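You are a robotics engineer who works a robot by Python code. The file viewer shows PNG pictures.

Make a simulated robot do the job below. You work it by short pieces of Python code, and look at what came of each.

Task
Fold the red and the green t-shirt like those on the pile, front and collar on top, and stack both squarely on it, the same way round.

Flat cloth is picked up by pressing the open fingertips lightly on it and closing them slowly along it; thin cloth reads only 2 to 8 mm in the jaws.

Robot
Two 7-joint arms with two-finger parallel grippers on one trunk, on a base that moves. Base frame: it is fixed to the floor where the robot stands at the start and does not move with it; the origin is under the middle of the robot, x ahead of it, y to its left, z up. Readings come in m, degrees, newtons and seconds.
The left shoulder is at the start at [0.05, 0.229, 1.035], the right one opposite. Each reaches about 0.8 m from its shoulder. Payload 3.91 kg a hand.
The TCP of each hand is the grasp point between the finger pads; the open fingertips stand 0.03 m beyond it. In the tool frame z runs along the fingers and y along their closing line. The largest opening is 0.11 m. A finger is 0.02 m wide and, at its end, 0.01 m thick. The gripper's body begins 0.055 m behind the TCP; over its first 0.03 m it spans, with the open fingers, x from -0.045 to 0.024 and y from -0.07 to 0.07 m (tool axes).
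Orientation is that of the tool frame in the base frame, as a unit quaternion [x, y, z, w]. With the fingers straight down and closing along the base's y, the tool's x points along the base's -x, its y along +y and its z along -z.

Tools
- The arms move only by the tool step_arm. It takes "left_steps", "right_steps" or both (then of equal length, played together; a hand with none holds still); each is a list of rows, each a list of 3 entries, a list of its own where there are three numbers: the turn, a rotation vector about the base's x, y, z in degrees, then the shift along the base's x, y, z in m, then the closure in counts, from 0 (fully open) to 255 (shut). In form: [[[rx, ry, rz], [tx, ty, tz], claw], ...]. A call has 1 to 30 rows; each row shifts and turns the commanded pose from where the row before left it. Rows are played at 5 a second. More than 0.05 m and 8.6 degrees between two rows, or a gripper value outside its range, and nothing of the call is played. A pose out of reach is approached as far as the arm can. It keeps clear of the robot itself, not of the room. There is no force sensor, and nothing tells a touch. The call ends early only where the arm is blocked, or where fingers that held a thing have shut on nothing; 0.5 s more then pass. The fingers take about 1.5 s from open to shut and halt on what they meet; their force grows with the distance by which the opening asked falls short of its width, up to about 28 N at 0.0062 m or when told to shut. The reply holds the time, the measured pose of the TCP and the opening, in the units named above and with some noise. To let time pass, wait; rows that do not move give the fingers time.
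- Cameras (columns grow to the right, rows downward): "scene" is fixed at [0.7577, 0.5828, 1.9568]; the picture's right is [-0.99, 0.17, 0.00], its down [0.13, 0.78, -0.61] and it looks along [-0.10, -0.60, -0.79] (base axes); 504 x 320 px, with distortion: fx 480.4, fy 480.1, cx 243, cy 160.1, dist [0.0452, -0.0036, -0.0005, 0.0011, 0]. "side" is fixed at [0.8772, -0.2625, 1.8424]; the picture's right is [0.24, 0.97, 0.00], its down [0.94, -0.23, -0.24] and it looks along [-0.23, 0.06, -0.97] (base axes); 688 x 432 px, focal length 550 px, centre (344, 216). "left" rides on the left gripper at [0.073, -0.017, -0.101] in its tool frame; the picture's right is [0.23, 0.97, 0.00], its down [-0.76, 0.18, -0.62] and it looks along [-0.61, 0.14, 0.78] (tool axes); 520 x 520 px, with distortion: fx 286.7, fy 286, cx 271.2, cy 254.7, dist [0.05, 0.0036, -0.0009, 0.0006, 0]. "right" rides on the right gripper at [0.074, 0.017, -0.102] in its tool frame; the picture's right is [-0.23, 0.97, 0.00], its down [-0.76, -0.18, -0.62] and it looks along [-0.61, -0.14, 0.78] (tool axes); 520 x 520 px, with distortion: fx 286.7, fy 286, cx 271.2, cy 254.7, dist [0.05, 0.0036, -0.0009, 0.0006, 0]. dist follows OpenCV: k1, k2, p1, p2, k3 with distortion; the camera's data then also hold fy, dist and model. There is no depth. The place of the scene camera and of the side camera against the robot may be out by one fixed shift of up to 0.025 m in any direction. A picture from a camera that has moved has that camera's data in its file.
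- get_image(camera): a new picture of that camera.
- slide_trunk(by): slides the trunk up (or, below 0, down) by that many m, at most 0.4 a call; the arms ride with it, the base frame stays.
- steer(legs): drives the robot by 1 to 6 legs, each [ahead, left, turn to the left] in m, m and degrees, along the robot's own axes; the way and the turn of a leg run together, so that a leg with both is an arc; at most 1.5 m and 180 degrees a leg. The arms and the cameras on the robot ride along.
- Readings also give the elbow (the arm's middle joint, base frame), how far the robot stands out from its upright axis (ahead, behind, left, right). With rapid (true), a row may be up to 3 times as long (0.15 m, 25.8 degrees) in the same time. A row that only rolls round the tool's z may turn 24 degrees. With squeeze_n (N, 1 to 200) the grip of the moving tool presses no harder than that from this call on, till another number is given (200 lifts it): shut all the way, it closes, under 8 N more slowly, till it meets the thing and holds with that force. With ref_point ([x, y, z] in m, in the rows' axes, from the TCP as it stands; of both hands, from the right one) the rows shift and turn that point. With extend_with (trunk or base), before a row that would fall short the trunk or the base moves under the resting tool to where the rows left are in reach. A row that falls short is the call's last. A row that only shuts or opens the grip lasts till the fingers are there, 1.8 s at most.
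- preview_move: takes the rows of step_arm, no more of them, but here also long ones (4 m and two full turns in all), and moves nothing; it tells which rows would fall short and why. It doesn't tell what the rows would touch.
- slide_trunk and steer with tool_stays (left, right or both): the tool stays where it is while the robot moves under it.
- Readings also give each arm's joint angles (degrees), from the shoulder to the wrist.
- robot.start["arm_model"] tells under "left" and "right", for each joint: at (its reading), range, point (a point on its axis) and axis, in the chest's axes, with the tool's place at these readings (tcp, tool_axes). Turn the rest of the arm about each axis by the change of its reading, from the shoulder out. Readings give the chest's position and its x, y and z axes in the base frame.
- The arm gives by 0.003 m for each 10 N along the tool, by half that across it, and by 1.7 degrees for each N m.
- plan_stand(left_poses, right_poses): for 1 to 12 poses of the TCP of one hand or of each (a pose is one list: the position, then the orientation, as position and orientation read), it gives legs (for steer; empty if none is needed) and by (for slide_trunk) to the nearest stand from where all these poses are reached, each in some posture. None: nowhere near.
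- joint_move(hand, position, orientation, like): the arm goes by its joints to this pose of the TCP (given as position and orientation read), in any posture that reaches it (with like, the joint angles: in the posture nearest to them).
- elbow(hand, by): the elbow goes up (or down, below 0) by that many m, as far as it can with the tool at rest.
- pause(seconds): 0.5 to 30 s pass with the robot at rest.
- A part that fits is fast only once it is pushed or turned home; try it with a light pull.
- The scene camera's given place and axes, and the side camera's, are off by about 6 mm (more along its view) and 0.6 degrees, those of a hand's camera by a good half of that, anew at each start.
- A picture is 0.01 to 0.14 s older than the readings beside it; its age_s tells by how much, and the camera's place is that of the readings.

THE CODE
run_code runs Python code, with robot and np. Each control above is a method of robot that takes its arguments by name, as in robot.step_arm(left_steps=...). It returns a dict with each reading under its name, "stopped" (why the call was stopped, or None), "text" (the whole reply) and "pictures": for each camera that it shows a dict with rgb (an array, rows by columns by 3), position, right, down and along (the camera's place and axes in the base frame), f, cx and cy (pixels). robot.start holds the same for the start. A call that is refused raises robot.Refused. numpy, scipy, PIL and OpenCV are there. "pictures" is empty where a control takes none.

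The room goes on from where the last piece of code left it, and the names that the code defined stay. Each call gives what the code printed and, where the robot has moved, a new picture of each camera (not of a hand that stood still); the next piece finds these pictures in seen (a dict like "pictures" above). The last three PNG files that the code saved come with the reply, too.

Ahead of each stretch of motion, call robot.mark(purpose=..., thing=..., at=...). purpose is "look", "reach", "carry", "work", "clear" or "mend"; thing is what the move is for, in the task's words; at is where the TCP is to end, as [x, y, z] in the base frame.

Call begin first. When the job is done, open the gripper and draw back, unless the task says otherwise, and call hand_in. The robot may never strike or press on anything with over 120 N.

Request:
begin()

```text
The code runs in /workdir/runs/start0.
clock: 0.0
left_position: [0.5085, 0.2075, 1.0879]
left_orientation: [-0.002, 1.0, -0.004, 0.003]
left_width: 0.1102
left_joint angles: [133.8, 29.5, -118.2, 71.6, -53.6, 98.2, -144.5]
left_elbow: [0.2578, 0.366, 1.2209]
right_position: [0.3771, -0.1776, 1.1233]
right_orientation: [0.0, 1.0, 0.004, 0.001]
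right_width: 0.1102
right_joint angles: [152.1, 36.5, -119.8, 97.5, -42.1, 97.1, -129.1]
right_elbow: [0.1801, -0.4, 1.2602]
trunk travel left (down, up): [-0.255, 0.248]
robot x, y, heading: [0.0034, -0.0034, 0.1]
stands out: [0.55, 0.3, 0.44, 0.47]
chest position: [-0.0001, 0.0001, 1.0351]
chest axes: [[1.0, 0.0, 0.0], [0.0, 1.0, 0.0], [0.0, 0.0, 1.0]]
at 0 s; pictures: scene, right, left, side
```

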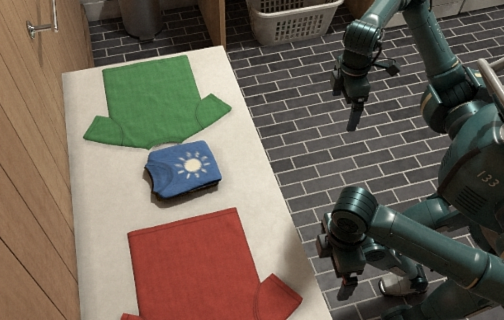

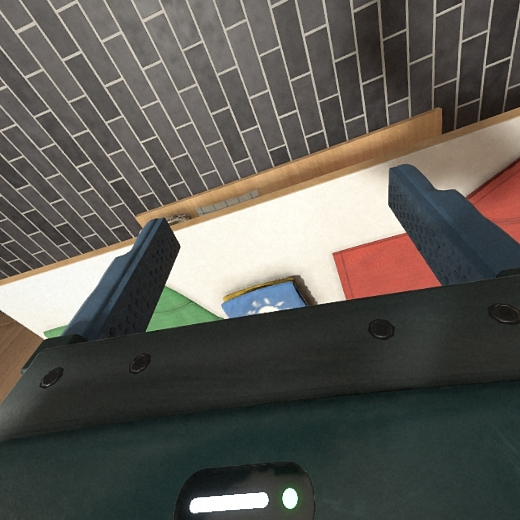

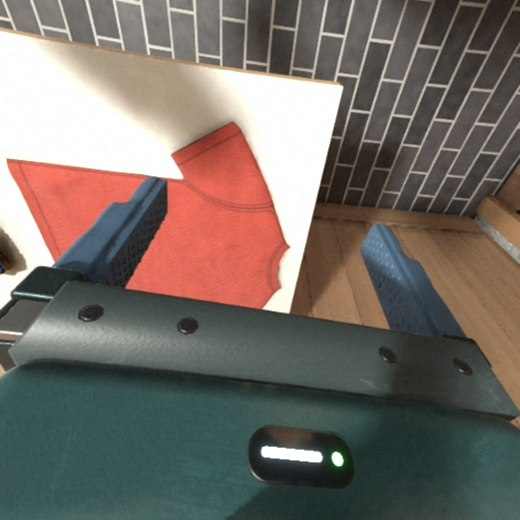

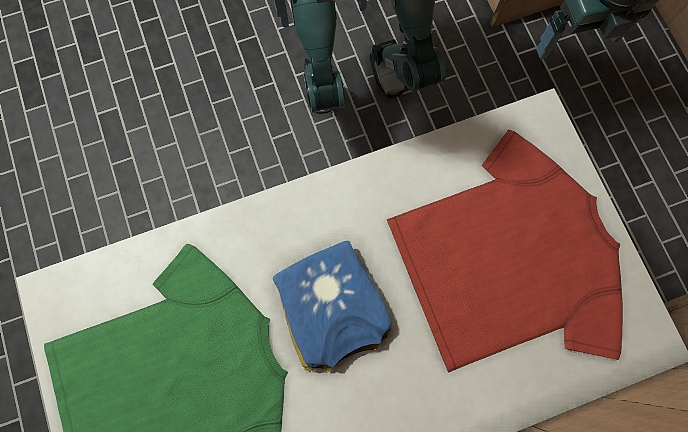

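```python
import numpy as np, cv2
from PIL import Image
S=robot.start
print(S.keys())
for k,v in S['pictures'].items():
    print(k,{a:(b if a!='rgb' else b.shape) for a,b in v.items()})
print(S['arm_model'])
print(S['text'])
def up(img,box,s,name):
    x0,y0,x1,y1=box
    im=Image.fromarray(img[y0:y1,x0:x1]).resize(((x1-x0)*s,(y1-y0)*s),Image.BICUBIC); im.save(name)
up(S['pictures']['side']['rgb'],(0,0,688,432),2,'a.png')
up(S['pictures']['scene']['rgb'],(0,0,504,320),3,'b.png')
up(S['pictures']['side']['rgb'],(250,220,420,390),6,'c.png')
```

```text
dict_keys(['stopped', 'text', 'clock', 'left_position', 'left_orientation', 'left_width', 'left_joint angles', 'left_elbow', 'right_position', 'right_orientation', 'right_width', 'right_joint angles', 'right_elbow', 'trunk travel left (down, up)', 'robot x, y, heading', 'stands out', 'chest position', 'chest axes', 'pictures', 'arm_model'])
scene {'position': array([0.7577, 0.5828, 1.9568]), 'right': array([-0.9859,  0.1673,  0.    ]), 'down': array([ 0.1322,  0.7787, -0.6133]), 'along': array([-0.1026, -0.6046, -0.7899]), 'f': 480.4, 'cx': 243.0, 'cy': 160.1, 'fy': 480.1, 'dist': array([ 0.0452, -0.0036, -0.0005,  0.0011,  0.    ]), 'model': 'radial', 'age_s': 0.095, 'rgb': (320, 504, 3)}
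right {'position': array([ 0.3038, -0.1608,  1.2252]), 'right': array([0.2266, 0.974 , 0.0069]), 'down': array([ 0.7608, -0.1814,  0.6231]), 'along': array([ 0.6082, -0.1359, -0.7821]), 'f': 286.7, 'cx': 271.2, 'cy': 254.7, 'fy': 286.0, 'dist': array([ 0.05  ,  0.0036, -0.0009,  0.0006,  0.    ]), 'model': 'radial', 'age_s': 0.027, 'rgb': (520, 520, 3)}
left {'position': array([0.4345, 0.1902, 1.1885]), 'right': array([-0.2297,  0.9732, -0.009 ]), 'down': array([0.7569, 0.1845, 0.6269]), 'along': array([ 0.6118,  0.1372, -0.7791]), 'f': 286.7, 'cx': 271.2, 'cy': 254.7, 'fy': 286.0, 'dist': array([ 0.05  ,  0.0036, -0.0009,  0.0006,  0.    ]), 'model': 'radial', 'age_s': 0.022, 'rgb': (520, 520, 3)}
side {'position': array([ 0.8772, -0.2625,  1.8424]), 'right': array([0.2403, 0.9707, 0.    ]), 'down': array([ 0.9419, -0.2332, -0.2418]), 'along': array([-0.2348,  0.0581, -0.9703]), 'f': 549.7, 'cx': 344.0, 'cy': 216.0, 'age_s': 0.073, 'rgb': (432, 688, 3)}
{'left': {'at': [133.8, 29.53, -118.22, 71.59, -53.61, 98.17, -144.47], 'range': [[-66.0, 170.0], [-23.0, 147.0], [-147.0, 147.0], [2.0, 144.0], [-164.0, 164.0], [-115.0, 115.0], [-172.0, 172.0]], 'point': [[0.05, 0.1646, 0.0], [0.05, 0.229, 0.0], [0.1084, 0.2748, 0.056], [0.2575, 0.3665, 0.1859], [0.3428, 0.3258, 0.2121], [0.5073, 0.2091, 0.243], [0.5076, 0.2087, 0.188]], 'axis': [[0.0, -1.0, 0.0], [-0.6921, 0.0, 0.7218], [-0.628, -0.4929, -0.6022], [0.4416, 0.4115, -0.7973], [-0.8063, 0.5718, -0.1515], [0.5788, 0.8155, -0.0026], [-0.0062, 0.0076, 1.0]], 'slides': [False, False, False, False, False, False, False], 'tcp': [0.5084, 0.2077, 0.053], 'tool_axes': [[-1.0, -0.0028, -0.0062], [-0.0028, 1.0, -0.0076], [0.0062, -0.0076, -1.0]]}, 'right': {'at': [152.13, 36.53, -119.79, 97.51, -42.08, 97.12, -129.14], 'range': [[-66.0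, 170.0], [-23.0, 147.0], [-147.0, 147.0], [2.0, 144.0], [-164.0, 164.0], [-115.0, 115.0], [-172.0, 172.0]], 'point': [[0.05, -0.1646, 0.0], [0.05, -0.229, 0.0], [0.0849, -0.2844, 0.0661], [0.1801, -0.3996, 0.2247], [0.2494, -0.3357, 0.2518], [0.377, -0.1788, 0.2783], [0.3771, -0.1785, 0.2233]], 'axis': [[0.0, -1.0, 0.0], [0.884, 0.0, -0.4674], [0.3756, -0.5953, 0.7103], [-0.6289, 0.3992, 0.6671], [0.6258, 0.7691, 0.1297], [-0.776, 0.6308, 0.0035], [0.001, 0.0067, -1.0]], 'slides': [False, False, False, False, False, False, False], 'tcp': [0.3772, -0.1775, 0.0883], 'tool_axes': [[-1.0, -0.0006, -0.001], [-0.0006, 1.0, 0.0067], [0.001, 0.0067, -1.0]]}}
clock: 0.0
left_position: [0.5085, 0.2075, 1.0879]
left_orientation: [-0.002, 1.0, -0.004, 0.003]
left_width: 0.1102
left_joint angles: [133.8, 29.5, -118.2, 71.6, -53.6, 98.2, -144.5]
left_elbow: [0.2578, 0.366, 1.2209]
right_position: [0.3771, -0.1776, 1.1233]
right_orientation: [0.0, 1.0, 0.004, 0.001]
right_width: 0.1102
right_joint angles: [152.1, 36.5, -119.8, 97.5, -42.1, 97.1, -129.1]
right_elbow: [0.1801, -0.4, 1.2602]
trunk travel left (down, up): [-0.255, 0.248]
robot x, y, heading: [0.0034, -0.0034, 0.1]
stands out: [0.55, 0.3, 0.44, 0.47]
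chest position: [-0.0001, 0.0001, 1.0351]
chest axes: [[1.0, 0.0, 0.0], [0.0, 1.0, 0.0], [0.0, 0.0, 1.0]]
at 0 s; pictures: a.png, b.png, c.png
```

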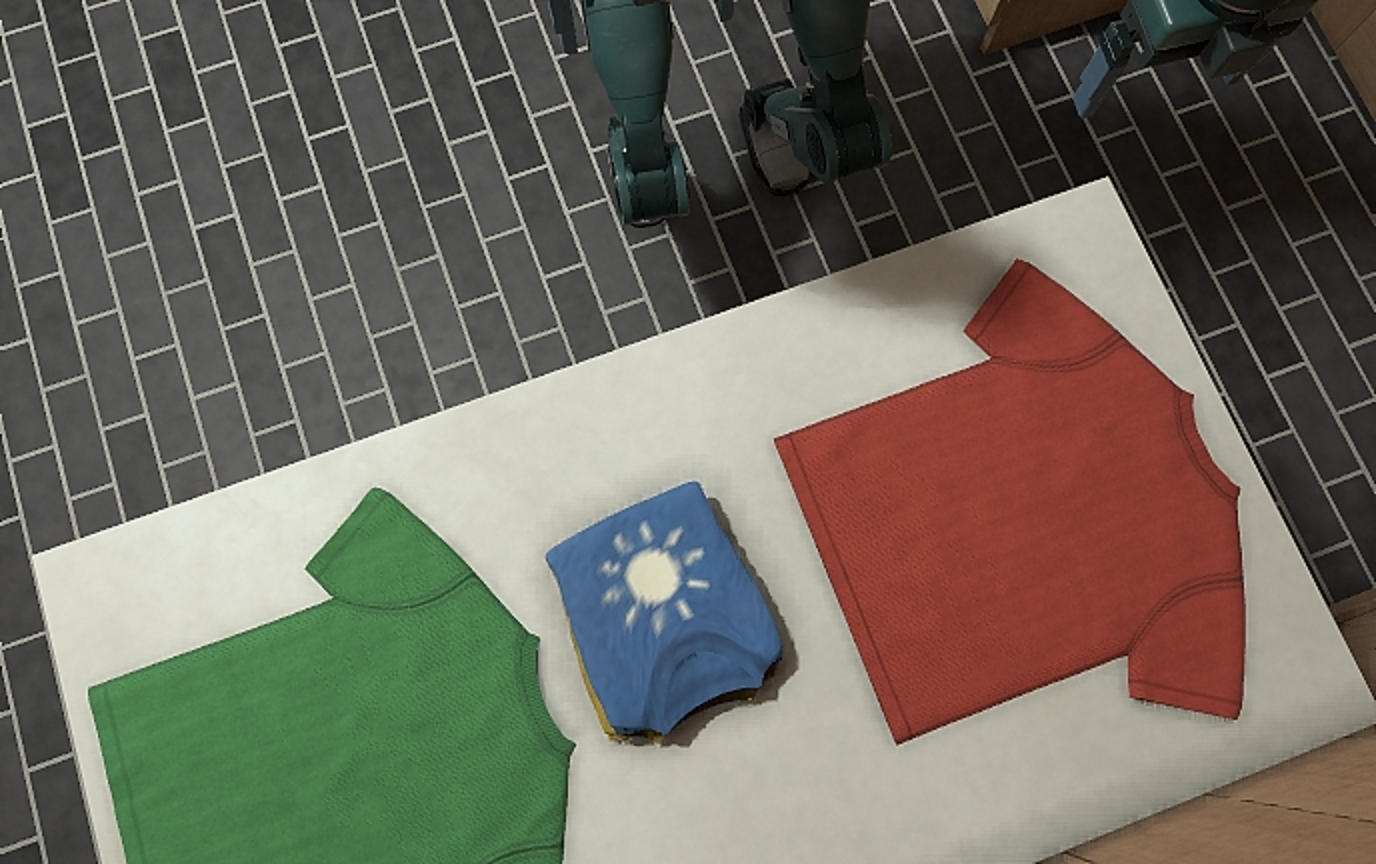

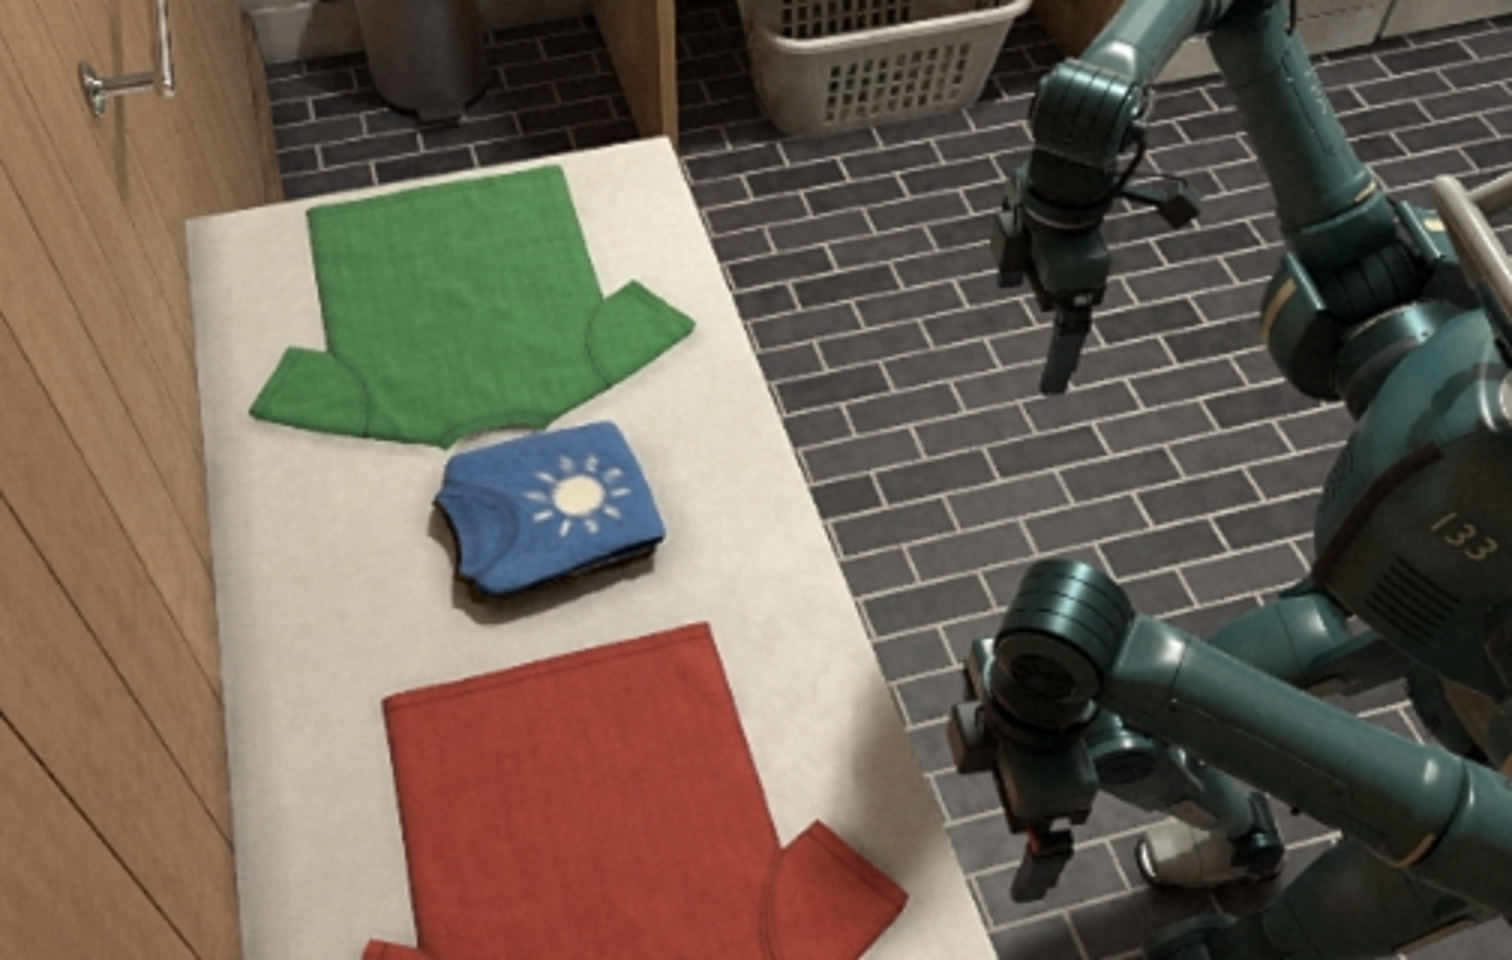

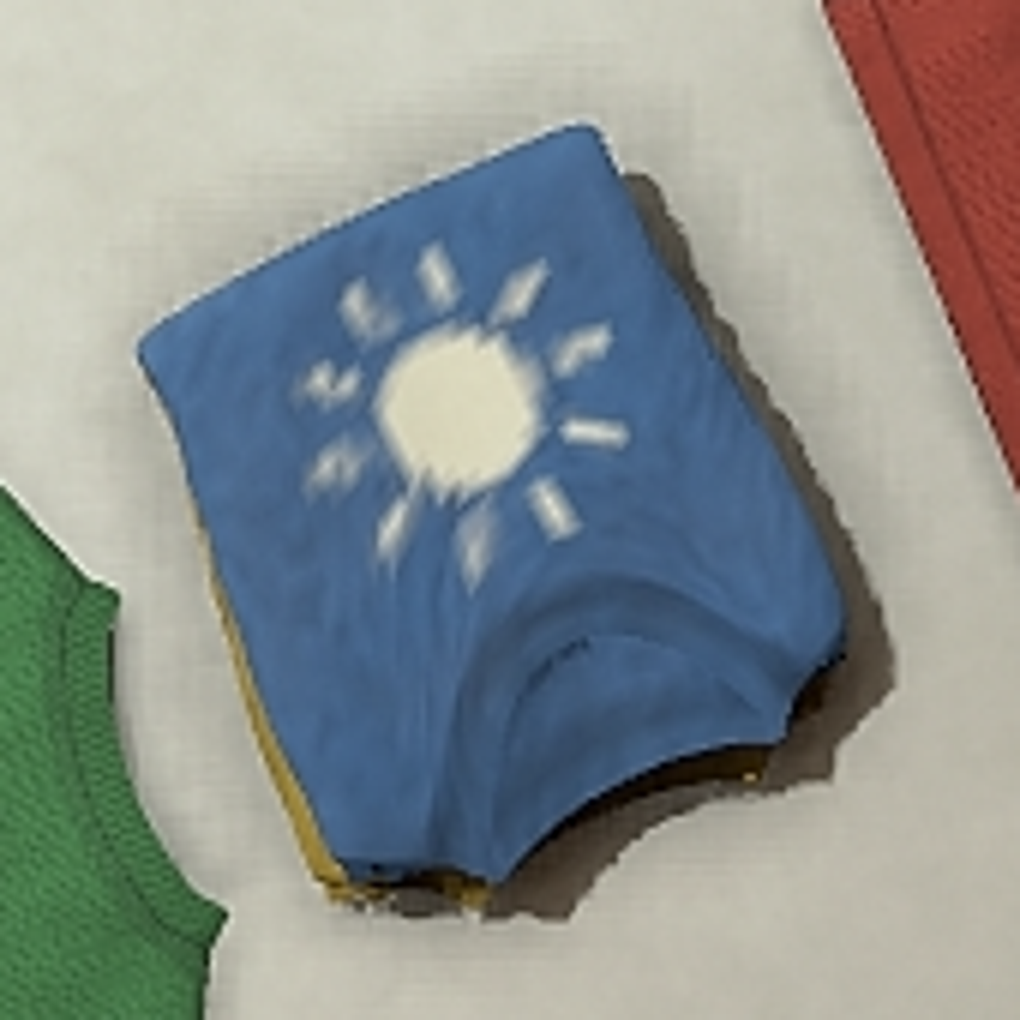

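```python
def ray(c,u,v):
    K=np.array([[c['f'],0,c['cx']],[0,c.get('fy',c['f']),c['cy']],[0,0,1.]])
    d=c.get('dist',None)
    if d is None: d=np.zeros(5)
    p=cv2.undistortPoints(np.array([[[u,v]]],float),K,np.array(d,float))[0,0]
    r=p[0]*np.array(c['right'])+p[1]*np.array(c['down'])+np.array(c['along'])
    return np.array(c['position'],float),r/np.linalg.norm(r)
def onz(c,u,v,z):
    o,r=ray(c,u,v); return o+r*(z-o[2])/r[2]
def proj(c,P):
    P=np.atleast_2d(np.array(P,float))-np.array(c['position'])
    X=np.stack([P@np.array(c['right']),P@np.array(c['down']),P@np.array(c['along'])],1)
    K=np.array([[c['f'],0,c['cx']],[0,c.get('fy',c['f']),c['cy']],[0,0,1.]])
    d=c.get('dist',None)
    if d is None: d=np.zeros(5)
    return cv2.projectPoints(X,np.zeros(3),np.zeros(3),K,np.array(d,float))[0][:,0]
def tri(obs):
    A=np.zeros((3,3));b=np.zeros(3);R=[]
    for c,u,v in obs:
        o,r=ray(c,u,v);M=np.eye(3)-np.outer(r,r);A+=M;b+=M@o;R.append((o,M))
    p=np.linalg.solve(A,b)
    return p,[round(float(np.linalg.norm(M@(p-o))),4) for o,M in R]
np.set_printoptions(precision=4,suppress=True)
P0=S['pictures']; sd=P0['side']; sc=P0['scene']; L=P0['left']; Rr=P0['right']
def s2(u,v): return (sd,u/2-.25,v/2-.25)
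def s3(u,v): return (sc,u/3-.33,v/3-.33)
pts={'red hem near':[s2(775,438),s3(708,623)],'red hem far':[s2(897,744),s3(384,699)],
'red sleeve near low':[s2(964,330),s3(817,821)],'red sleeve near up':[s2(1020,259),s3(907,898)],
'green hem near':[s2(88,688),s3(561,166)],'green slv low':[s2(305,568),s3(633,281)],'green slv up':[s2(377,487),s3(695,325)],
'table corner':[s2(33,554),s3(667,137)],'sun':[s2(653,577),s3(578,494)],'pile nr':[s2(547,556),s3(612,422)],'pile nl':[s2(698,482),s3(664,537)],
'green neck far':[s2(575,745),s3(446,449)]}
for k,o in pts.items(): print(k,*tri(o))
print('with hand cams')
print(tri([s2(775,438),(L,7,159)]),tri([s2(775,438),(Rr,333,253)]),tri([(L,7,159),(Rr,333,253)]))
print(tri([s2(964,330),(L,171,155)]),tri([s2(1020,259),(L,234,122)]),tri([s2(1109,177),(L,342,85)]))
up(L['rgb'],(0,0,520,330),3,'a.png'); up(Rr['rgb'],(0,100,520,360),3,'b.png'); up(sc['rgb'],(130,130,240,220),10,'c.png')
```

```text
red hem near [ 0.6575 -0.1229  0.8264] [0.0011, 0.0011]
red hem far [ 0.9533 -0.0908  0.8297] [0.0004, 0.0004]
red sleeve near low [0.5975 0.0843 0.8256] [0.0018, 0.0018]
red sleeve near up [0.5393 0.1609 0.8245] [0.0017, 0.0017]
green hem near [ 0.7309 -0.7826  0.8286] [0.0009, 0.0009]
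green slv low [ 0.671  -0.5763  0.8283] [0.0008, 0.0008]
green slv up [ 0.6127 -0.4984  0.8283] [0.0, 0.0]
table corner [ 0.5974 -0.8206  0.824 ] [0.0, 0.0]
sun [ 0.761  -0.2663  0.8595] [0.0002, 0.0002]
pile nr [ 0.7185 -0.3547  0.8544] [0.0003, 0.0003]
pile nl [ 0.6862 -0.206   0.8545] [0.0006, 0.0006]
green neck far [ 0.8856 -0.368   0.83  ] [0.0005, 0.0005]
with hand cams
(array([ 0.6557, -0.1179,  0.8083]), [0.0042, 0.0042]) (array([ 0.652 , -0.1207,  0.8066]), [0.0003, 0.0003]) (array([ 0.6614, -0.1206,  0.799 ]), [0.0024, 0.0024])
(array([0.5946, 0.0896, 0.8157]), [0.0026, 0.0026]) (array([0.5361, 0.1643, 0.8182]), [0.0011, 0.0011]) (array([0.4727, 0.2763, 0.8216]), [0.0013, 0.0013])
at 0 s; pictures: a.png, b.png, c.png
```

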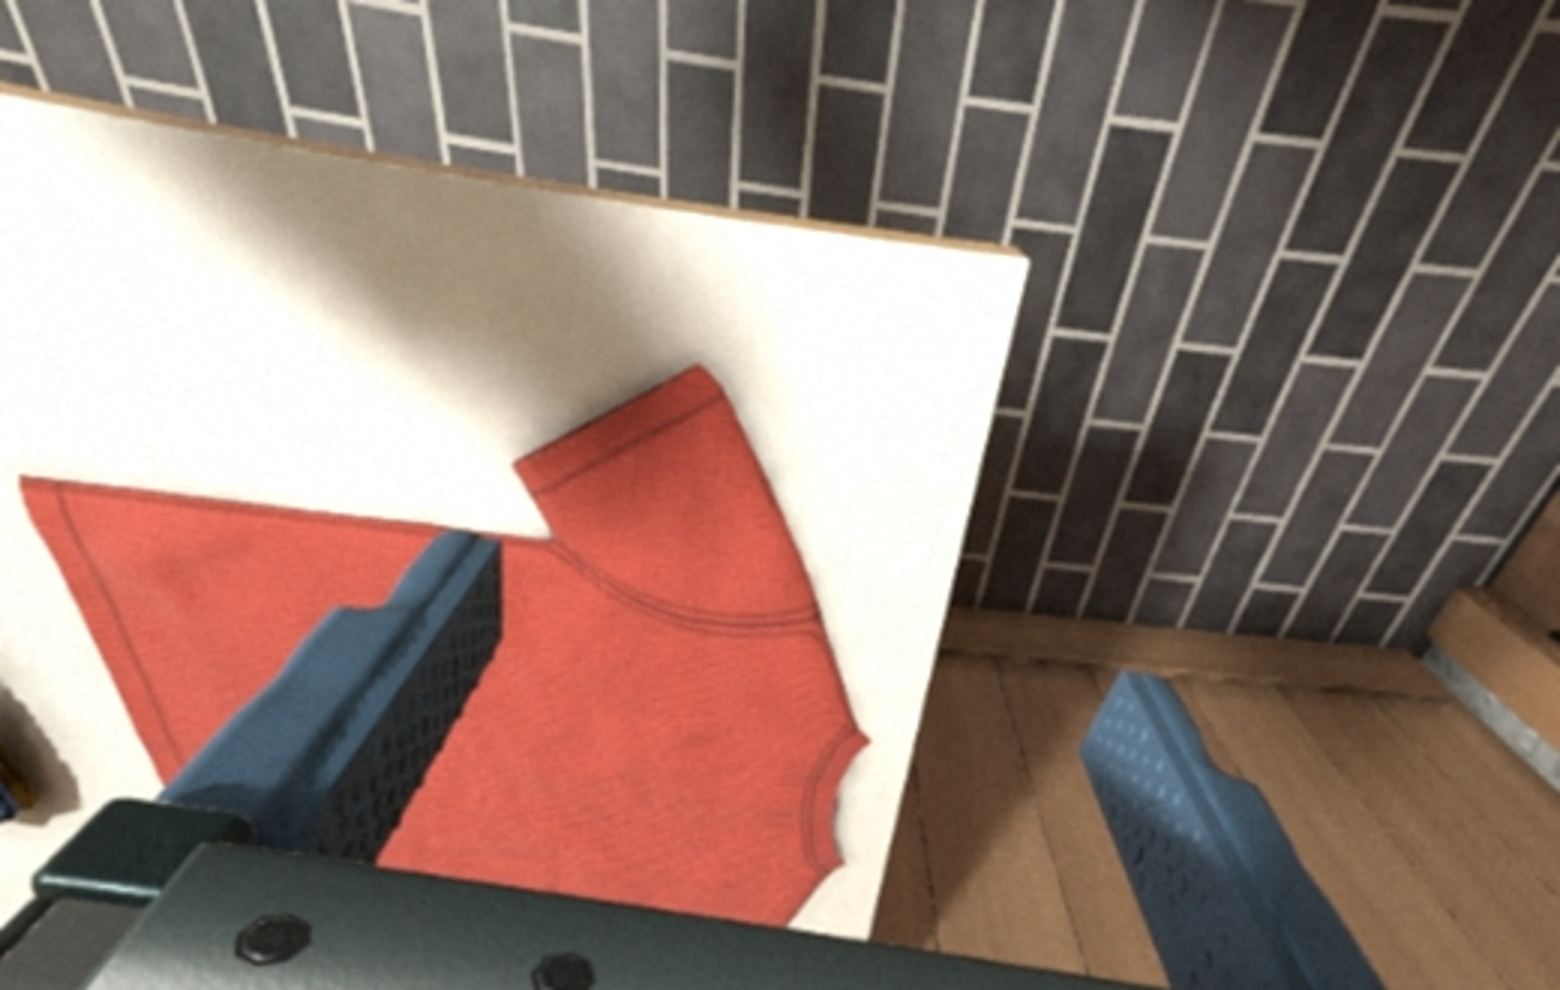

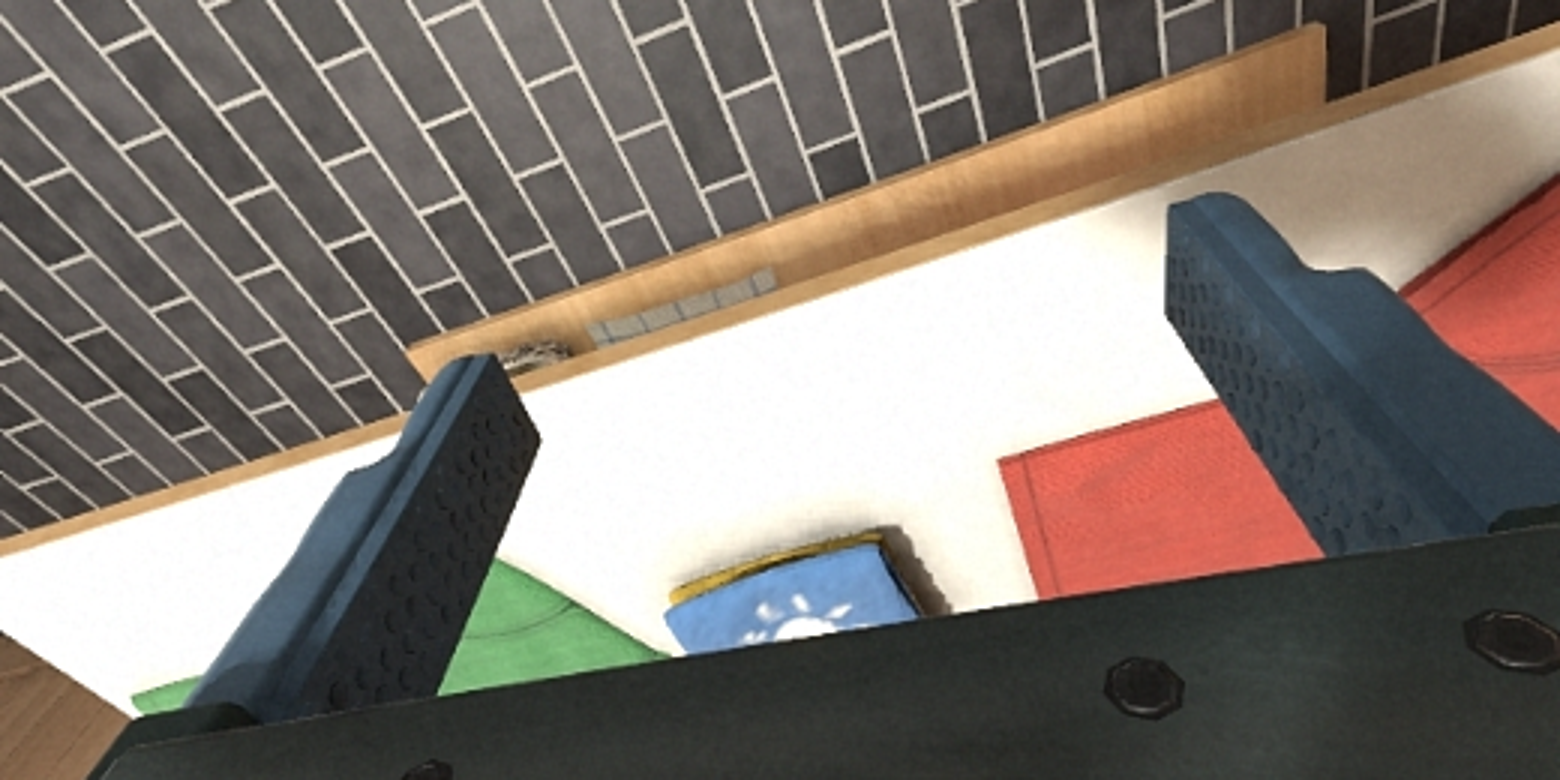

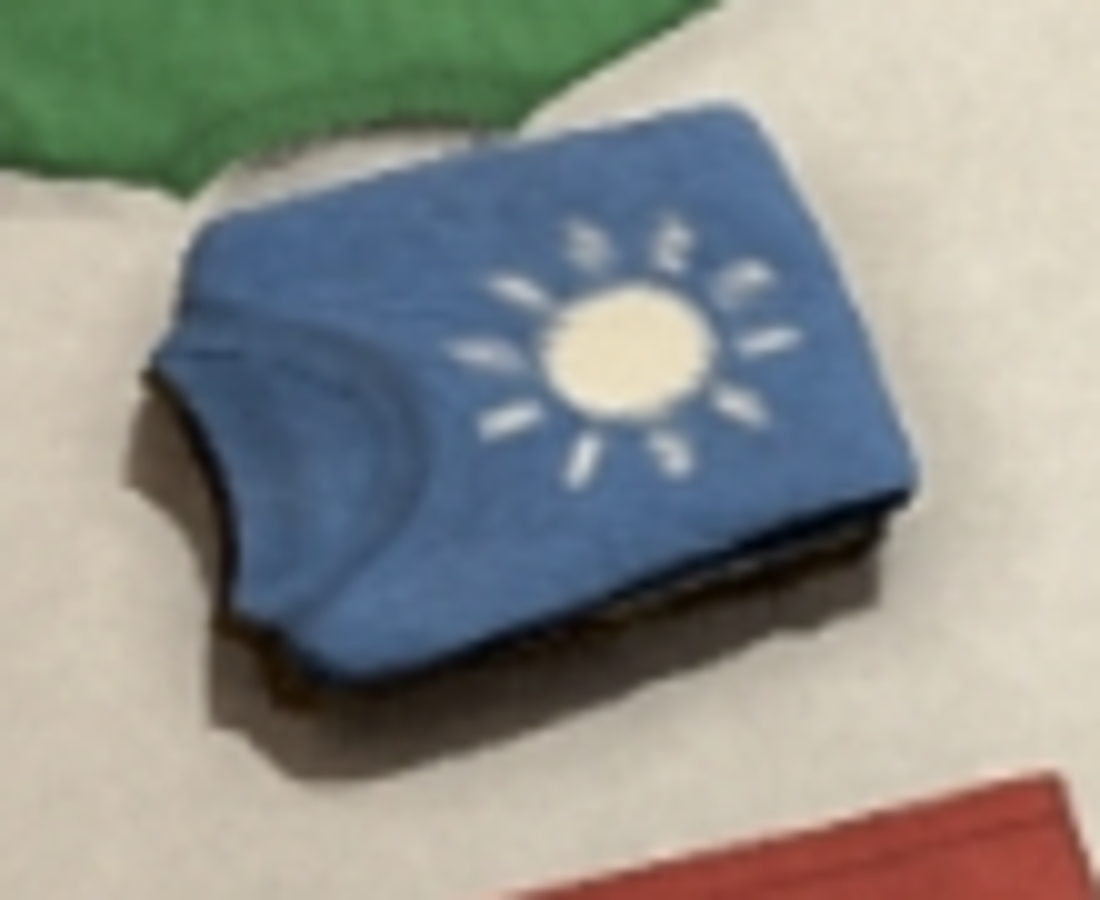

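```python
from scipy.optimize import least_squares
from scipy.spatial.transform import Rotation as Rot
def px(u,v,s,x0=0,y0=0): return (x0+(u+.5)/s-.5,y0+(v+.5)/s-.5)
OBS={
'rhn':{'side':px(775,438,2),'scene':px(708,623,3),'left':px(21,477,3),'right':px(999,460,3,0,100)},
'rhf':{'side':px(897,744,2),'scene':px(384,699,3)},
'rsl':{'side':px(964,330,2),'scene':px(817,821,3),'left':px(513,464,3)},
'rsu':{'side':px(1020,259,2),'scene':px(907,898,3),'left':px(701,365,3)},
'rap':{'side':px(990,357,2),'scene':px(780,850,3),'left':px(552,539,3)},
'rnn':{'side':px(1194,394,2),'left':px(869,741,3)},
'rnf':{'side':px(1240,489,2),'left':px(845,863,3)},
'tc':{'side':px(1109,177,2),'left':px(1029,260,3)},
'ghn':{'side':px(88,688,2),'scene':px(561,166,3),'right':px(131,696,3,0,100)},
'gsl':{'side':px(305,568,2),'scene':px(633,281,3)},
'gsu':{'side':px(377,487,2),'scene':px(695,325,3)},
'tc2':{'side':px(33,554,2),'scene':px(667,137,3)},
'gnf':{'side':px(575,745,2),'scene':px(446,449,3)},
'sun':{'side':px(653,577,2),'scene':px(578,494,3)},
'pnl':{'side':px(698,482,2),'scene':px(664,537,3),'right':px(880,545,3,0,100)},
}
flat=['rhn','rhf','rsl','rsu','rap','rnn','rnf','ghn','gsl','gsu','gnf']
names=list(OBS); cams=['side','scene','left','right']
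def adj(c,dp,dr):
    Rm=Rot.from_rotvec(dr).as_matrix(); c2=dict(c); c2['position']=np.array(c['position'])+dp
    for a in('right','down','along'): c2[a]=Rm@np.array(c[a])
    return c2
def unpack(x):
    sh=x[:3]; C={}
    for i,n in enumerate(cams):
        C[n]=adj(P0[n],x[4+6*i:7+6*i]+(sh if i<2 else 0),x[7+6*i:10+6*i])
    return C,x[28:].reshape(-1,3)
def res(x):
    C,Pp=unpack(x); r=[x[:3]/0.015]
    for i,n in enumerate(cams):
        r+= [x[4+6*i:7+6*i]/(0.004 if i<2 else 0.003), x[7+6*i:10+6*i]/np.radians(0.35 if i<2 else 0.3)]
    for j,n in enumerate(names):
        for cn,uv in OBS[n].items(): r.append((proj(C[cn],Pp[j])[0]-uv)/(0.6 if n!='pnl' else 2))
        if n in flat: r.append([(Pp[j,2]-x[3]-0.002)/0.001])
        if n in('tc','tc2'): r.append([(Pp[j,2]-x[3])/0.0005])
    return np.concatenate(r)
x0=np.concatenate([np.zeros(3),[0.82],np.zeros(24)]+[tri([(P0[c],*uv) for c,uv in OBS[n].items()])[0] for n in names])
sol=least_squares(res,x0); C,Pp=unpack(sol.x)
cov=np.linalg.inv(sol.jac.T@sol.jac)
print(sol.cost,sol.x[:4],np.sqrt(np.diag(cov))[:4]); print(sol.x[4:28].reshape(4,6))
for n,p in zip(names,Pp): print(n,p)
# check with fingertips
for h in('left','right'):
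    p=np.array(S[h+'_position']);Rm=Rot.from_quat(S[h+'_orientation']).as_matrix()
    for s in(-1,1):
        t=p+Rm@[0,s*0.06,0.03]
        print(h,s,'side',proj(C['side'],t)*2,'scene',proj(C['scene'],t)*3)
```

```text
9.275038896279039 [ 0.0019  0.0021 -0.0143  0.8011] [0.0061 0.005  0.0066 0.0039]
[[ 0.0005 -0.0008 -0.0008 -0.0003 -0.0003 -0.0011]
 [-0.0004  0.001  -0.0002  0.0028  0.0039  0.004 ]
 [-0.0022  0.0004  0.0013  0.002  -0.0006 -0.0065]
 [ 0.0022 -0.0005 -0.0007  0.0029 -0.0016  0.0012]]
rhn [ 0.6578 -0.1204  0.803 ]
rhf [ 0.9563 -0.0883  0.8033]
rsl [0.5981 0.0877 0.8037]
rsu [0.5387 0.1639 0.8032]
rap [0.6309 0.1054 0.8027]
rnn [0.7131 0.284  0.803 ]
rnf [0.8117 0.2944 0.8027]
tc [0.474  0.2823 0.801 ]
ghn [ 0.7325 -0.7866  0.8031]
gsl [ 0.6721 -0.578   0.8031]
gsu [ 0.6128 -0.4996  0.8032]
tc2 [ 0.5979 -0.8234  0.8011]
gnf [ 0.888  -0.3684  0.8032]
sun [ 0.7624 -0.2652  0.8359]
pnl [ 0.6867 -0.2038  0.8305]
left -1 side [[1081.9738   99.399 ]] scene [[979.5292 723.0876]]
left 1 side [[1226.218    66.4671]] scene [[1031.5958  891.3949]]
right -1 side [[558.4505  33.5683]] scene [[1014.9632  274.7956]]
right 1 side [[712.1674  -0.7492]] scene [[1058.3077  380.1592]]
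at 0 s; pictures: none, as the robot has not moved
```

```python
CAL={n:(C[n]['position']-np.array(P0[n]['position']),sol.x[7+6*i:10+6*i]) for i,n in enumerate(cams)}
ZT=0.801
def cam(n,pics=None):
    c=(pics or {}).get(n) if pics else None
    if c is None:
        r=robot.get_image(camera=n); c=r['pictures'][n]
    return adj(c,*CAL[n]) if n in('side','scene') else c
def ortho(c,xr,yr,z,name=None,res=0.001,grid=0.05,marks=()):
    # picture: up = +x, left = +y
    xs=np.arange(xr[1],xr[0],-res); ys=np.arange(yr[1],yr[0],-res)
    X,Y=np.meshgrid(xs,ys,indexing='ij')
    Pw=np.stack([X.ravel(),Y.ravel(),np.full(X.size,z)],1)-np.array(c['position'])
    a=Pw@np.array(c['right']);b=Pw@np.array(c['down']);d=Pw@np.array(c['along'])
    d=np.where(d>0.01,d,1e-6)
    a=a/d;b=b/d; k=c.get('dist',None)
    if k is not None:
        r2=np.minimum(a*a+b*b,10); f=1+k[0]*r2+k[1]*r2*r2
        a,b=a*f+2*k[2]*a*b+k[3]*(r2+2*a*a),b*f+k[2]*(r2+2*b*b)+2*k[3]*a*b
    U=(a*c['f']+c['cx']).reshape(X.shape).astype(np.float32);V=(b*c.get('fy',c['f'])+c['cy']).reshape(X.shape).astype(np.float32)
    im=cv2.remap(c['rgb'],np.clip(U,-5,2000),np.clip(V,-5,2000),cv2.INTER_CUBIC)
    out=im.copy()
    if grid:
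        ov=out.copy()
        for x in np.arange(np.ceil(xr[0]/grid)*grid,xr[1],grid):
            r=int(round((xr[1]-x)/res)); cv2.line(ov,(0,r),(out.shape[1],r),(0,255,255),1)
        for y in np.arange(np.ceil(yr[0]/grid)*grid,yr[1],grid):
            q=int(round((yr[1]-y)/res)); cv2.line(ov,(q,0),(q,out.shape[0]),(0,255,255),1)
        out=cv2.addWeighted(ov,0.3,out,0.7,0)
        for x in np.arange(np.ceil(xr[0]/grid)*grid,xr[1],grid):
            cv2.putText(out,'%.2f'%x,(2,int((xr[1]-x)/res)-2),0,0.4,(0,0,0),1)
        for y in np.arange(np.ceil(yr[0]/grid)*grid,yr[1],grid):
            cv2.putText(out,'%.2f'%y,(int((yr[1]-y)/res)-15,12),0,0.4,(0,0,0),1)
    for m in marks:
        cv2.circle(out,(int(round((yr[1]-m[1])/res)),int(round((xr[1]-m[0])/res))),4,(255,0,255),1)
    if name: Image.fromarray(out).save(name)
    return im
sdc=cam('side',P0); scc=cam('scene',P0)
ortho(sdc,(0.42,1.22),(-0.9,0.4),ZT+0.002,'a.png')
ortho(scc,(0.42,1.22),(-0.9,0.4),ZT+0.002,'b.png')
ortho(sdc,(0.64,0.96),(-0.42,-0.12),0.832,'c.png',res=0.0004)
for k,uv in dict(rhn=(775,438),rhf=(897,744),rapn=(990,357),rapf=(1129,655),rsln=(964,330),rsun=(1020,259),rslf=(1130,697),rsuf=(1239,719),rshn=(1122,337),rshf=(1244,578),rnn=(1194,394),rnf=(1240,489),ghn=(88,688),gapn=(332,597),gshn=(476,574),gnn=(540,637),gnf=(575,745),tf1=(1375,725),tf2=(1040,862)).items():
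    print(k,onz(sdc,*px(*uv,2),ZT+0.002))
for k,uv in dict(ghf=(306,210),gapf=(330,352),gslf=(290,348),gsuf=(249,412),gshf=(366,437),tf=(187,221)).items():
    print(k,onz(scc,*px(*uv,3),ZT+0.002))
for k,uv in dict(a=(138,352),b=(595,122),c=(846,640),d=(340,872),n1=(495,882),n2=(785,738)).items():
    print(k,onz(sdc,*px(*uv,6,250,220),0.831))
```

```text
rhn [ 0.6575 -0.1207  0.803 ]
rhf [ 0.9568 -0.0879  0.803 ]
rapn [0.6296 0.1043 0.803 ]
rapf [0.9328 0.1403 0.803 ]
rsln [0.5968 0.088  0.803 ]
rsun [0.5388 0.1647 0.803 ]
rslf [0.9684 0.1286 0.803 ]
rsuf [1.0103 0.2175 0.803 ]
rshn [0.6412 0.2362 0.803 ]
rshf [0.8921 0.2675 0.803 ]
rnn [0.7131 0.2845 0.803 ]
rnf [0.812  0.2941 0.803 ]
ghn [ 0.7326 -0.7865  0.803 ]
gapn [ 0.7049 -0.558   0.803 ]
gshn [ 0.7162 -0.4245  0.803 ]
gnn [ 0.787  -0.3788  0.803 ]
gnf [ 0.8879 -0.3683  0.803 ]
tf1 [1.0448 0.3345 0.803 ]
tf2 [1.0823 0.0051 0.803 ]
ghf [ 1.0314 -0.7536  0.803 ]
gapf [ 1.0039 -0.5227  0.803 ]
gslf [ 1.0458 -0.5353  0.803 ]
gsuf [ 1.0855 -0.4506  0.803 ]
gshf [ 0.9677 -0.3978  0.803 ]
tf [ 1.165  -0.7551  0.803 ]
a [ 0.7208 -0.3556  0.831 ]
b [ 0.6853 -0.204   0.831 ]
c [ 0.8551 -0.1699  0.831 ]
d [ 0.8836 -0.3304  0.831 ]
n1 [ 0.8973 -0.2872  0.831 ]
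n2 [ 0.8781 -0.1947  0.831 ]
at 0 s; pictures: a.png, b.png, c.png
```

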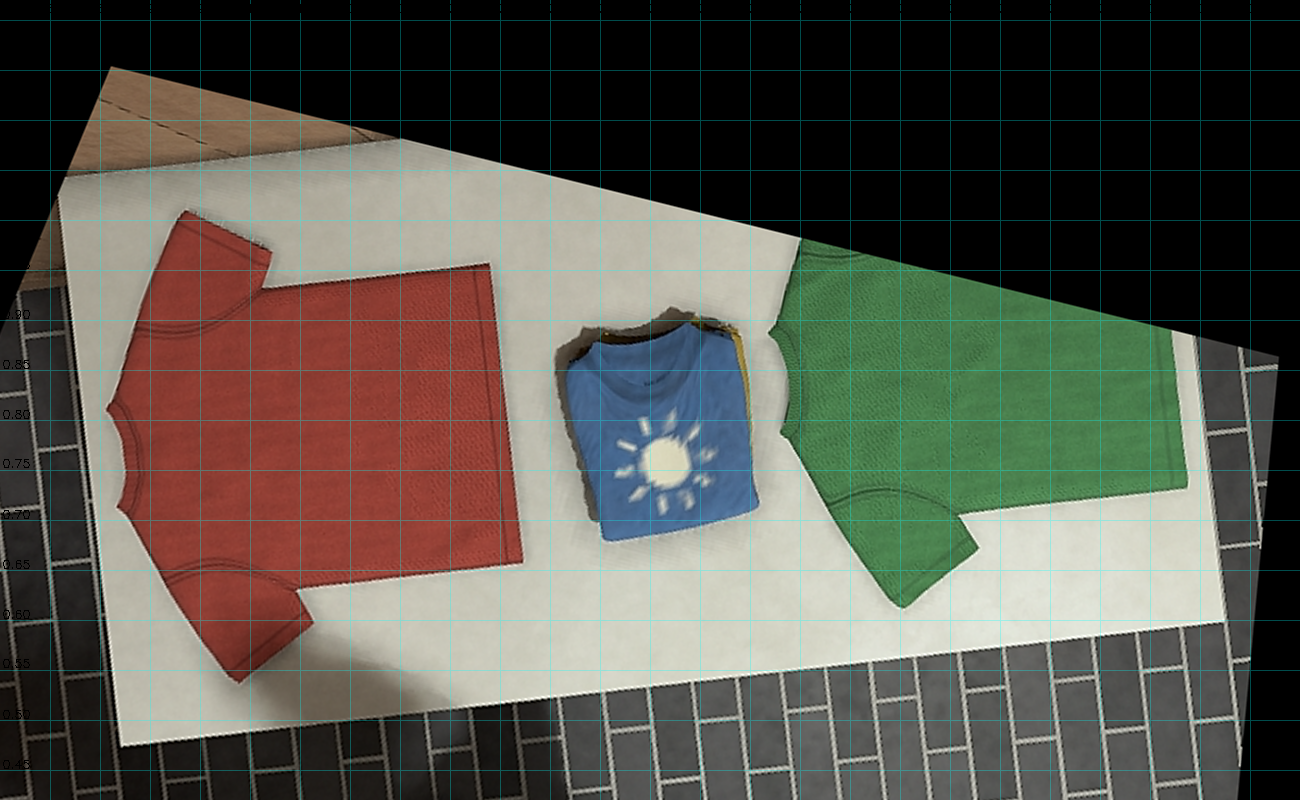

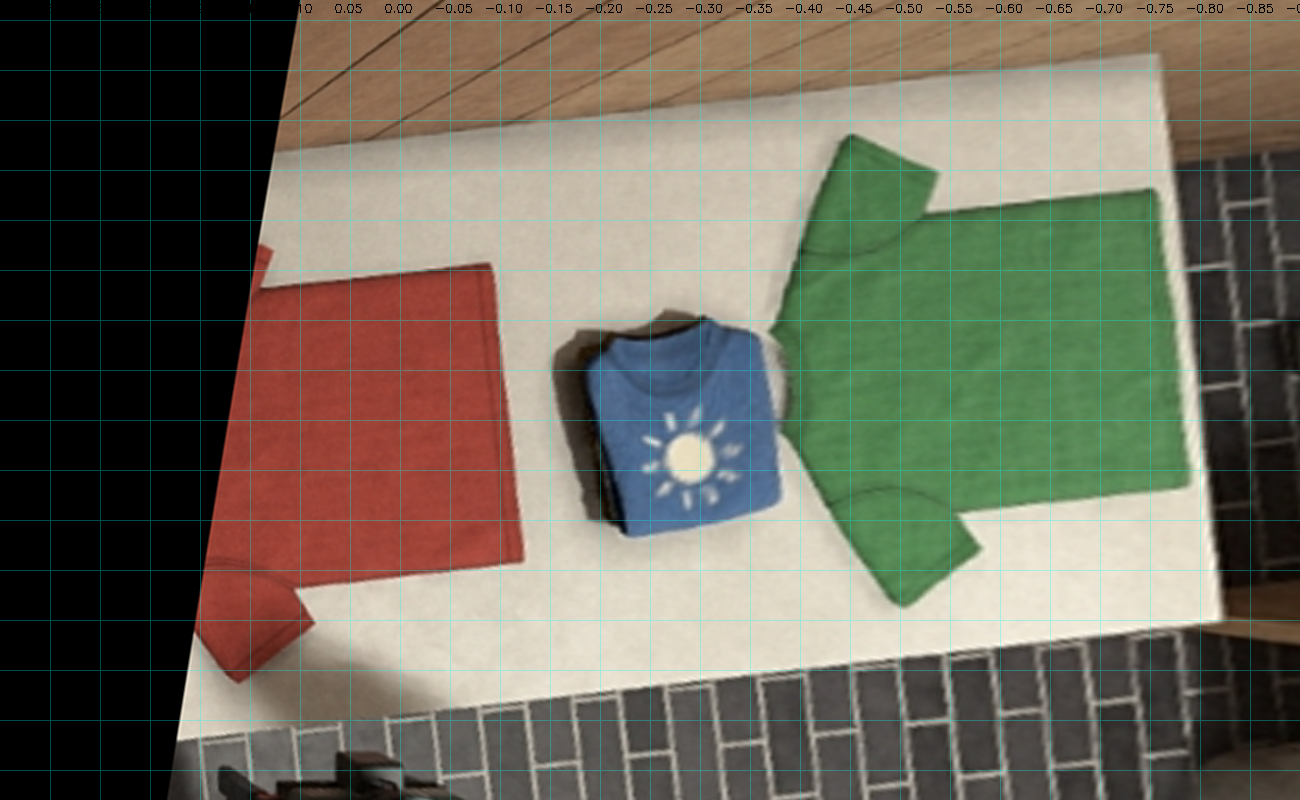

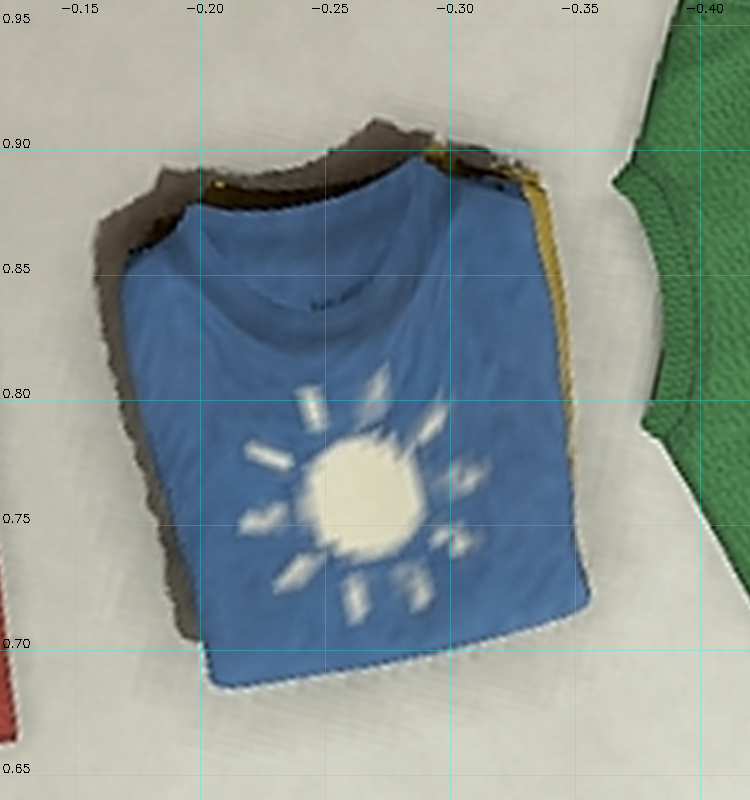

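```python
TH=np.radians(6.4); eu=np.array([np.cos(TH),np.sin(TH),0]); ev=np.array([-np.sin(TH),np.cos(TH),0]); ez=np.array([0,0,1.])
def T(p): p=np.array(p); return np.stack([p@eu,p@ev,p@ez],-1)
def W(u,v,z): return u*eu+v*ev+z*ez
print('knee',tri([(sdc,*px(650,170,2)),(scc,*px(1115,750,3))]))
print('knee L',tri([(sdc,*px(850,130,2)),(scc,*px(1190,950,3))]))
print('knee front', onz(sdc,*px(650,222,2),0.45), 'foot L',onz(sdc,*px(785,192,2),0.03),'footR',onz(scc,*px(1140,860,3),0.03))
for z in(0.1,0.2,0.3,0.4,0.5):
    print('shelf',z,T(onz(C['right'],*px(405,347,3,0,100),z)),T(onz(C['right'],*px(1322,22,3,0,100),z)))
o,r=ray(scc,*px(92,88,3)); t=(1.075-o@eu)/(r@eu); print('rail mount',T(o+t*r))
print('cabinet right', T(onz(scc,*px(675,145,3),0.0)), 'basket',T(onz(scc,*px(800,135,3),0.0)),T(onz(scc,*px(975,105,3),0.0)),'basket top',T(onz(scc,*px(790,45,3),0.3)))
print('left cab',T(onz(sdc,*px(985,52,2),0.0)), 'left wall', T(onz(sdc,*px(1376,120,2),0.0)),T(onz(sdc,*px(1315,20,2),0.0)))
R0=Rot.from_quat([0,1,0,0])
def ori(yaw=0,pitch=0,roll=0):
    # table frame; yaw about z, then pitch: fingers lean forward (+u) ; roll: fingers lean to +v
    return Rot.from_rotvec(ez*TH)*Rot.from_euler('x',roll,degrees=True)*Rot.from_euler('y',-pitch,degrees=True)*Rot.from_euler('z',yaw,degrees=True)*R0
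def pose(u,v,z,R): return list(map(float,W(u,v,z)))+list(map(float,R.as_quat()))
for pit in(0,15,30,45):
    try:
        r=robot.plan_stand(left_poses=[pose(1.0,0.08,0.83,ori(0,pit))],right_poses=[pose(0.925,-0.17,0.83,ori(0,pit))]); print(pit,r['text'])
    except robot.Refused as e: print(pit,e)
```

```text
knee (array([ 0.1571, -0.1326,  0.388 ]), [0.0136, 0.0136])
knee L (array([0.196 , 0.1376, 0.4686]), [0.0044, 0.0044])
knee front [ 0.249  -0.1584  0.45  ] foot L [0.0585 0.1198 0.03  ] footR [ 0.057  -0.1243  0.03  ]
shelf 0.1 [ 0.718  -0.9792  0.1   ] [0.7136 0.2934 0.1   ]
shelf 0.2 [ 0.6796 -0.9094  0.2   ] [0.6756 0.25   0.2   ]
shelf 0.3 [ 0.6412 -0.8396  0.3   ] [0.6375 0.2066 0.3   ]
shelf 0.4 [ 0.6028 -0.7699  0.4   ] [0.5995 0.1633 0.4   ]
shelf 0.5 [ 0.5643 -0.7001  0.5   ] [0.5615 0.1199 0.5   ]
rail mount [ 1.075  -0.7009  1.1175]
cabinet right [ 0.273  -1.8229 -0.    ] basket [ 0.0139 -1.784   0.    ] [-0.373  -1.7771  0.    ] basket top [ 0.0786 -1.6845  0.3   ]
left cab [-0.0769  0.5769  0.    ] left wall [0.3032 1.1946 0.    ] [0.0777 1.1891 0.    ]
0 legs: None
by: None
15 legs: None
by: None
30 legs: [[0.3, 0.075, 0.0]]
by: 0.0
45 legs: [[0.3, 0.0, 0.0]]
by: 0.0
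at 0 s; pictures: scene, side
```

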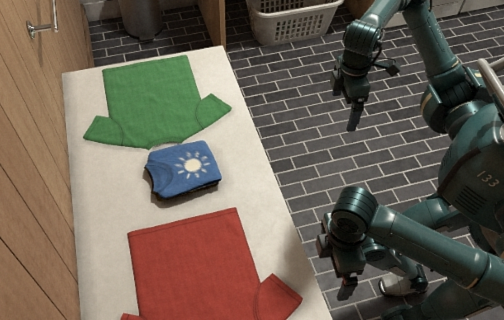

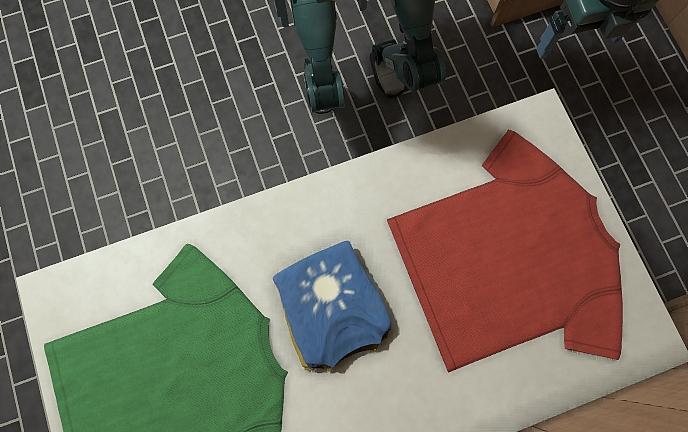

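```python
for uu in (0.85,0.88,0.9,0.92,0.94,0.96,0.98,1.0):
    r=robot.plan_stand(left_poses=[pose(uu,0.2,0.83,ori(0,0))],right_poses=[pose(uu,-0.2,0.83,ori(0,0))]); print(uu,r['text'].replace('\n',' '))
for uv in [(1315,490),(1320,560),(1340,430),(1310,590),(1215,640)]:
    o,r=ray(scc,*px(*uv,3)); print(uv,[o+r*(yy-o[1])/r[1] for yy in(0,-0.1)])
AM=S['arm_model']
def fk(h,q):
    m=AM[h]; Rm=np.eye(3); t=np.zeros(3); pts=[];axs=[]
    for i in range(7):
        a=np.array(m['axis'][i]);a=a/np.linalg.norm(a);p=np.array(m['point'][i])
        pts.append(Rm@p+t);axs.append(Rm@a)
        Ri=Rot.from_rotvec(a*np.radians(q[i]-m['at'][i])).as_matrix()
        t=t+Rm@(p-Ri@p); Rm=Rm@Ri
    return Rm@np.array(m['tcp'])+t, Rm@np.array(m['tool_axes']).T, np.array(pts), np.array(axs)
def ik(h,p,Rd,q0,it=60):
    q=np.array(q0,float); rg=np.array(AM[h]['range'],float); lo=rg[:,0]+3;hi=rg[:,1]-3
    for _ in range(it):
        pp,Rm,pts,axs=fk(h,q)
        e=np.r_[p-pp,0.2*Rot.from_matrix(Rd@Rm.T).as_rotvec()]
        if np.linalg.norm(e)<2e-4: break
        J=np.r_[np.cross(axs,pp-pts).T,0.2*axs.T]
        for k in range(3):
            dq=np.degrees(J.T@np.linalg.solve(J@J.T+1e-4*np.eye(6),e))
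            bad=((q<=lo)&(dq<0))|((q>=hi)&(dq>0))
            if not bad.any(): break
            J[:,bad]=0
        dq*=min(1,15/np.abs(dq).max()); q=np.clip(q+dq,lo,hi)
    return q,np.linalg.norm(e)
m=AM['left'];pp=np.array(m['point']); print(np.linalg.norm(np.diff(pp,axis=0),axis=1),np.linalg.norm(pp[3]-pp[1]),np.linalg.norm(pp[5]-pp[3]),np.linalg.norm(pp[5]-m['tcp']))
up(sc['rgb'],(300,0,504,320),4,'a.png')
```

```text
0.85 legs: [[0.3, 0.075, 0.0]] by: 0.0
0.88 legs: [[0.3, 0.075, 0.0]] by: 0.0
0.9 legs: [[0.3, 0.075, 0.0]] by: 0.0
0.92 legs: None by: None
0.94 legs: None by: None
0.96 legs: None by: None
0.98 legs: None by: None
1.0 legs: None by: None
(1315, 490) [array([0.2094, 0.    , 1.0693]), array([ 0.1155, -0.1   ,  0.9203])]
(1320, 560) [array([ 0.1702, -0.    ,  0.9669]), array([ 0.0697, -0.1   ,  0.8004])]
(1340, 430) [array([0.2154, 0.    , 1.1416]), array([ 0.1226, -0.1   ,  1.0049])]
(1310, 590) [array([0.1632, 0.    , 0.9208]), array([ 0.0614, -0.1   ,  0.7465])]
(1215, 640) [array([0.2283, 0.    , 0.8572]), array([ 0.1377, -0.1   ,  0.672 ])]
[0.0644 0.093  0.218  0.0981 0.204  0.055 ] 0.31067878910540386 0.300724475226078 0.19000834192213772
at 0 s; pictures: scene, side, a.png
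```

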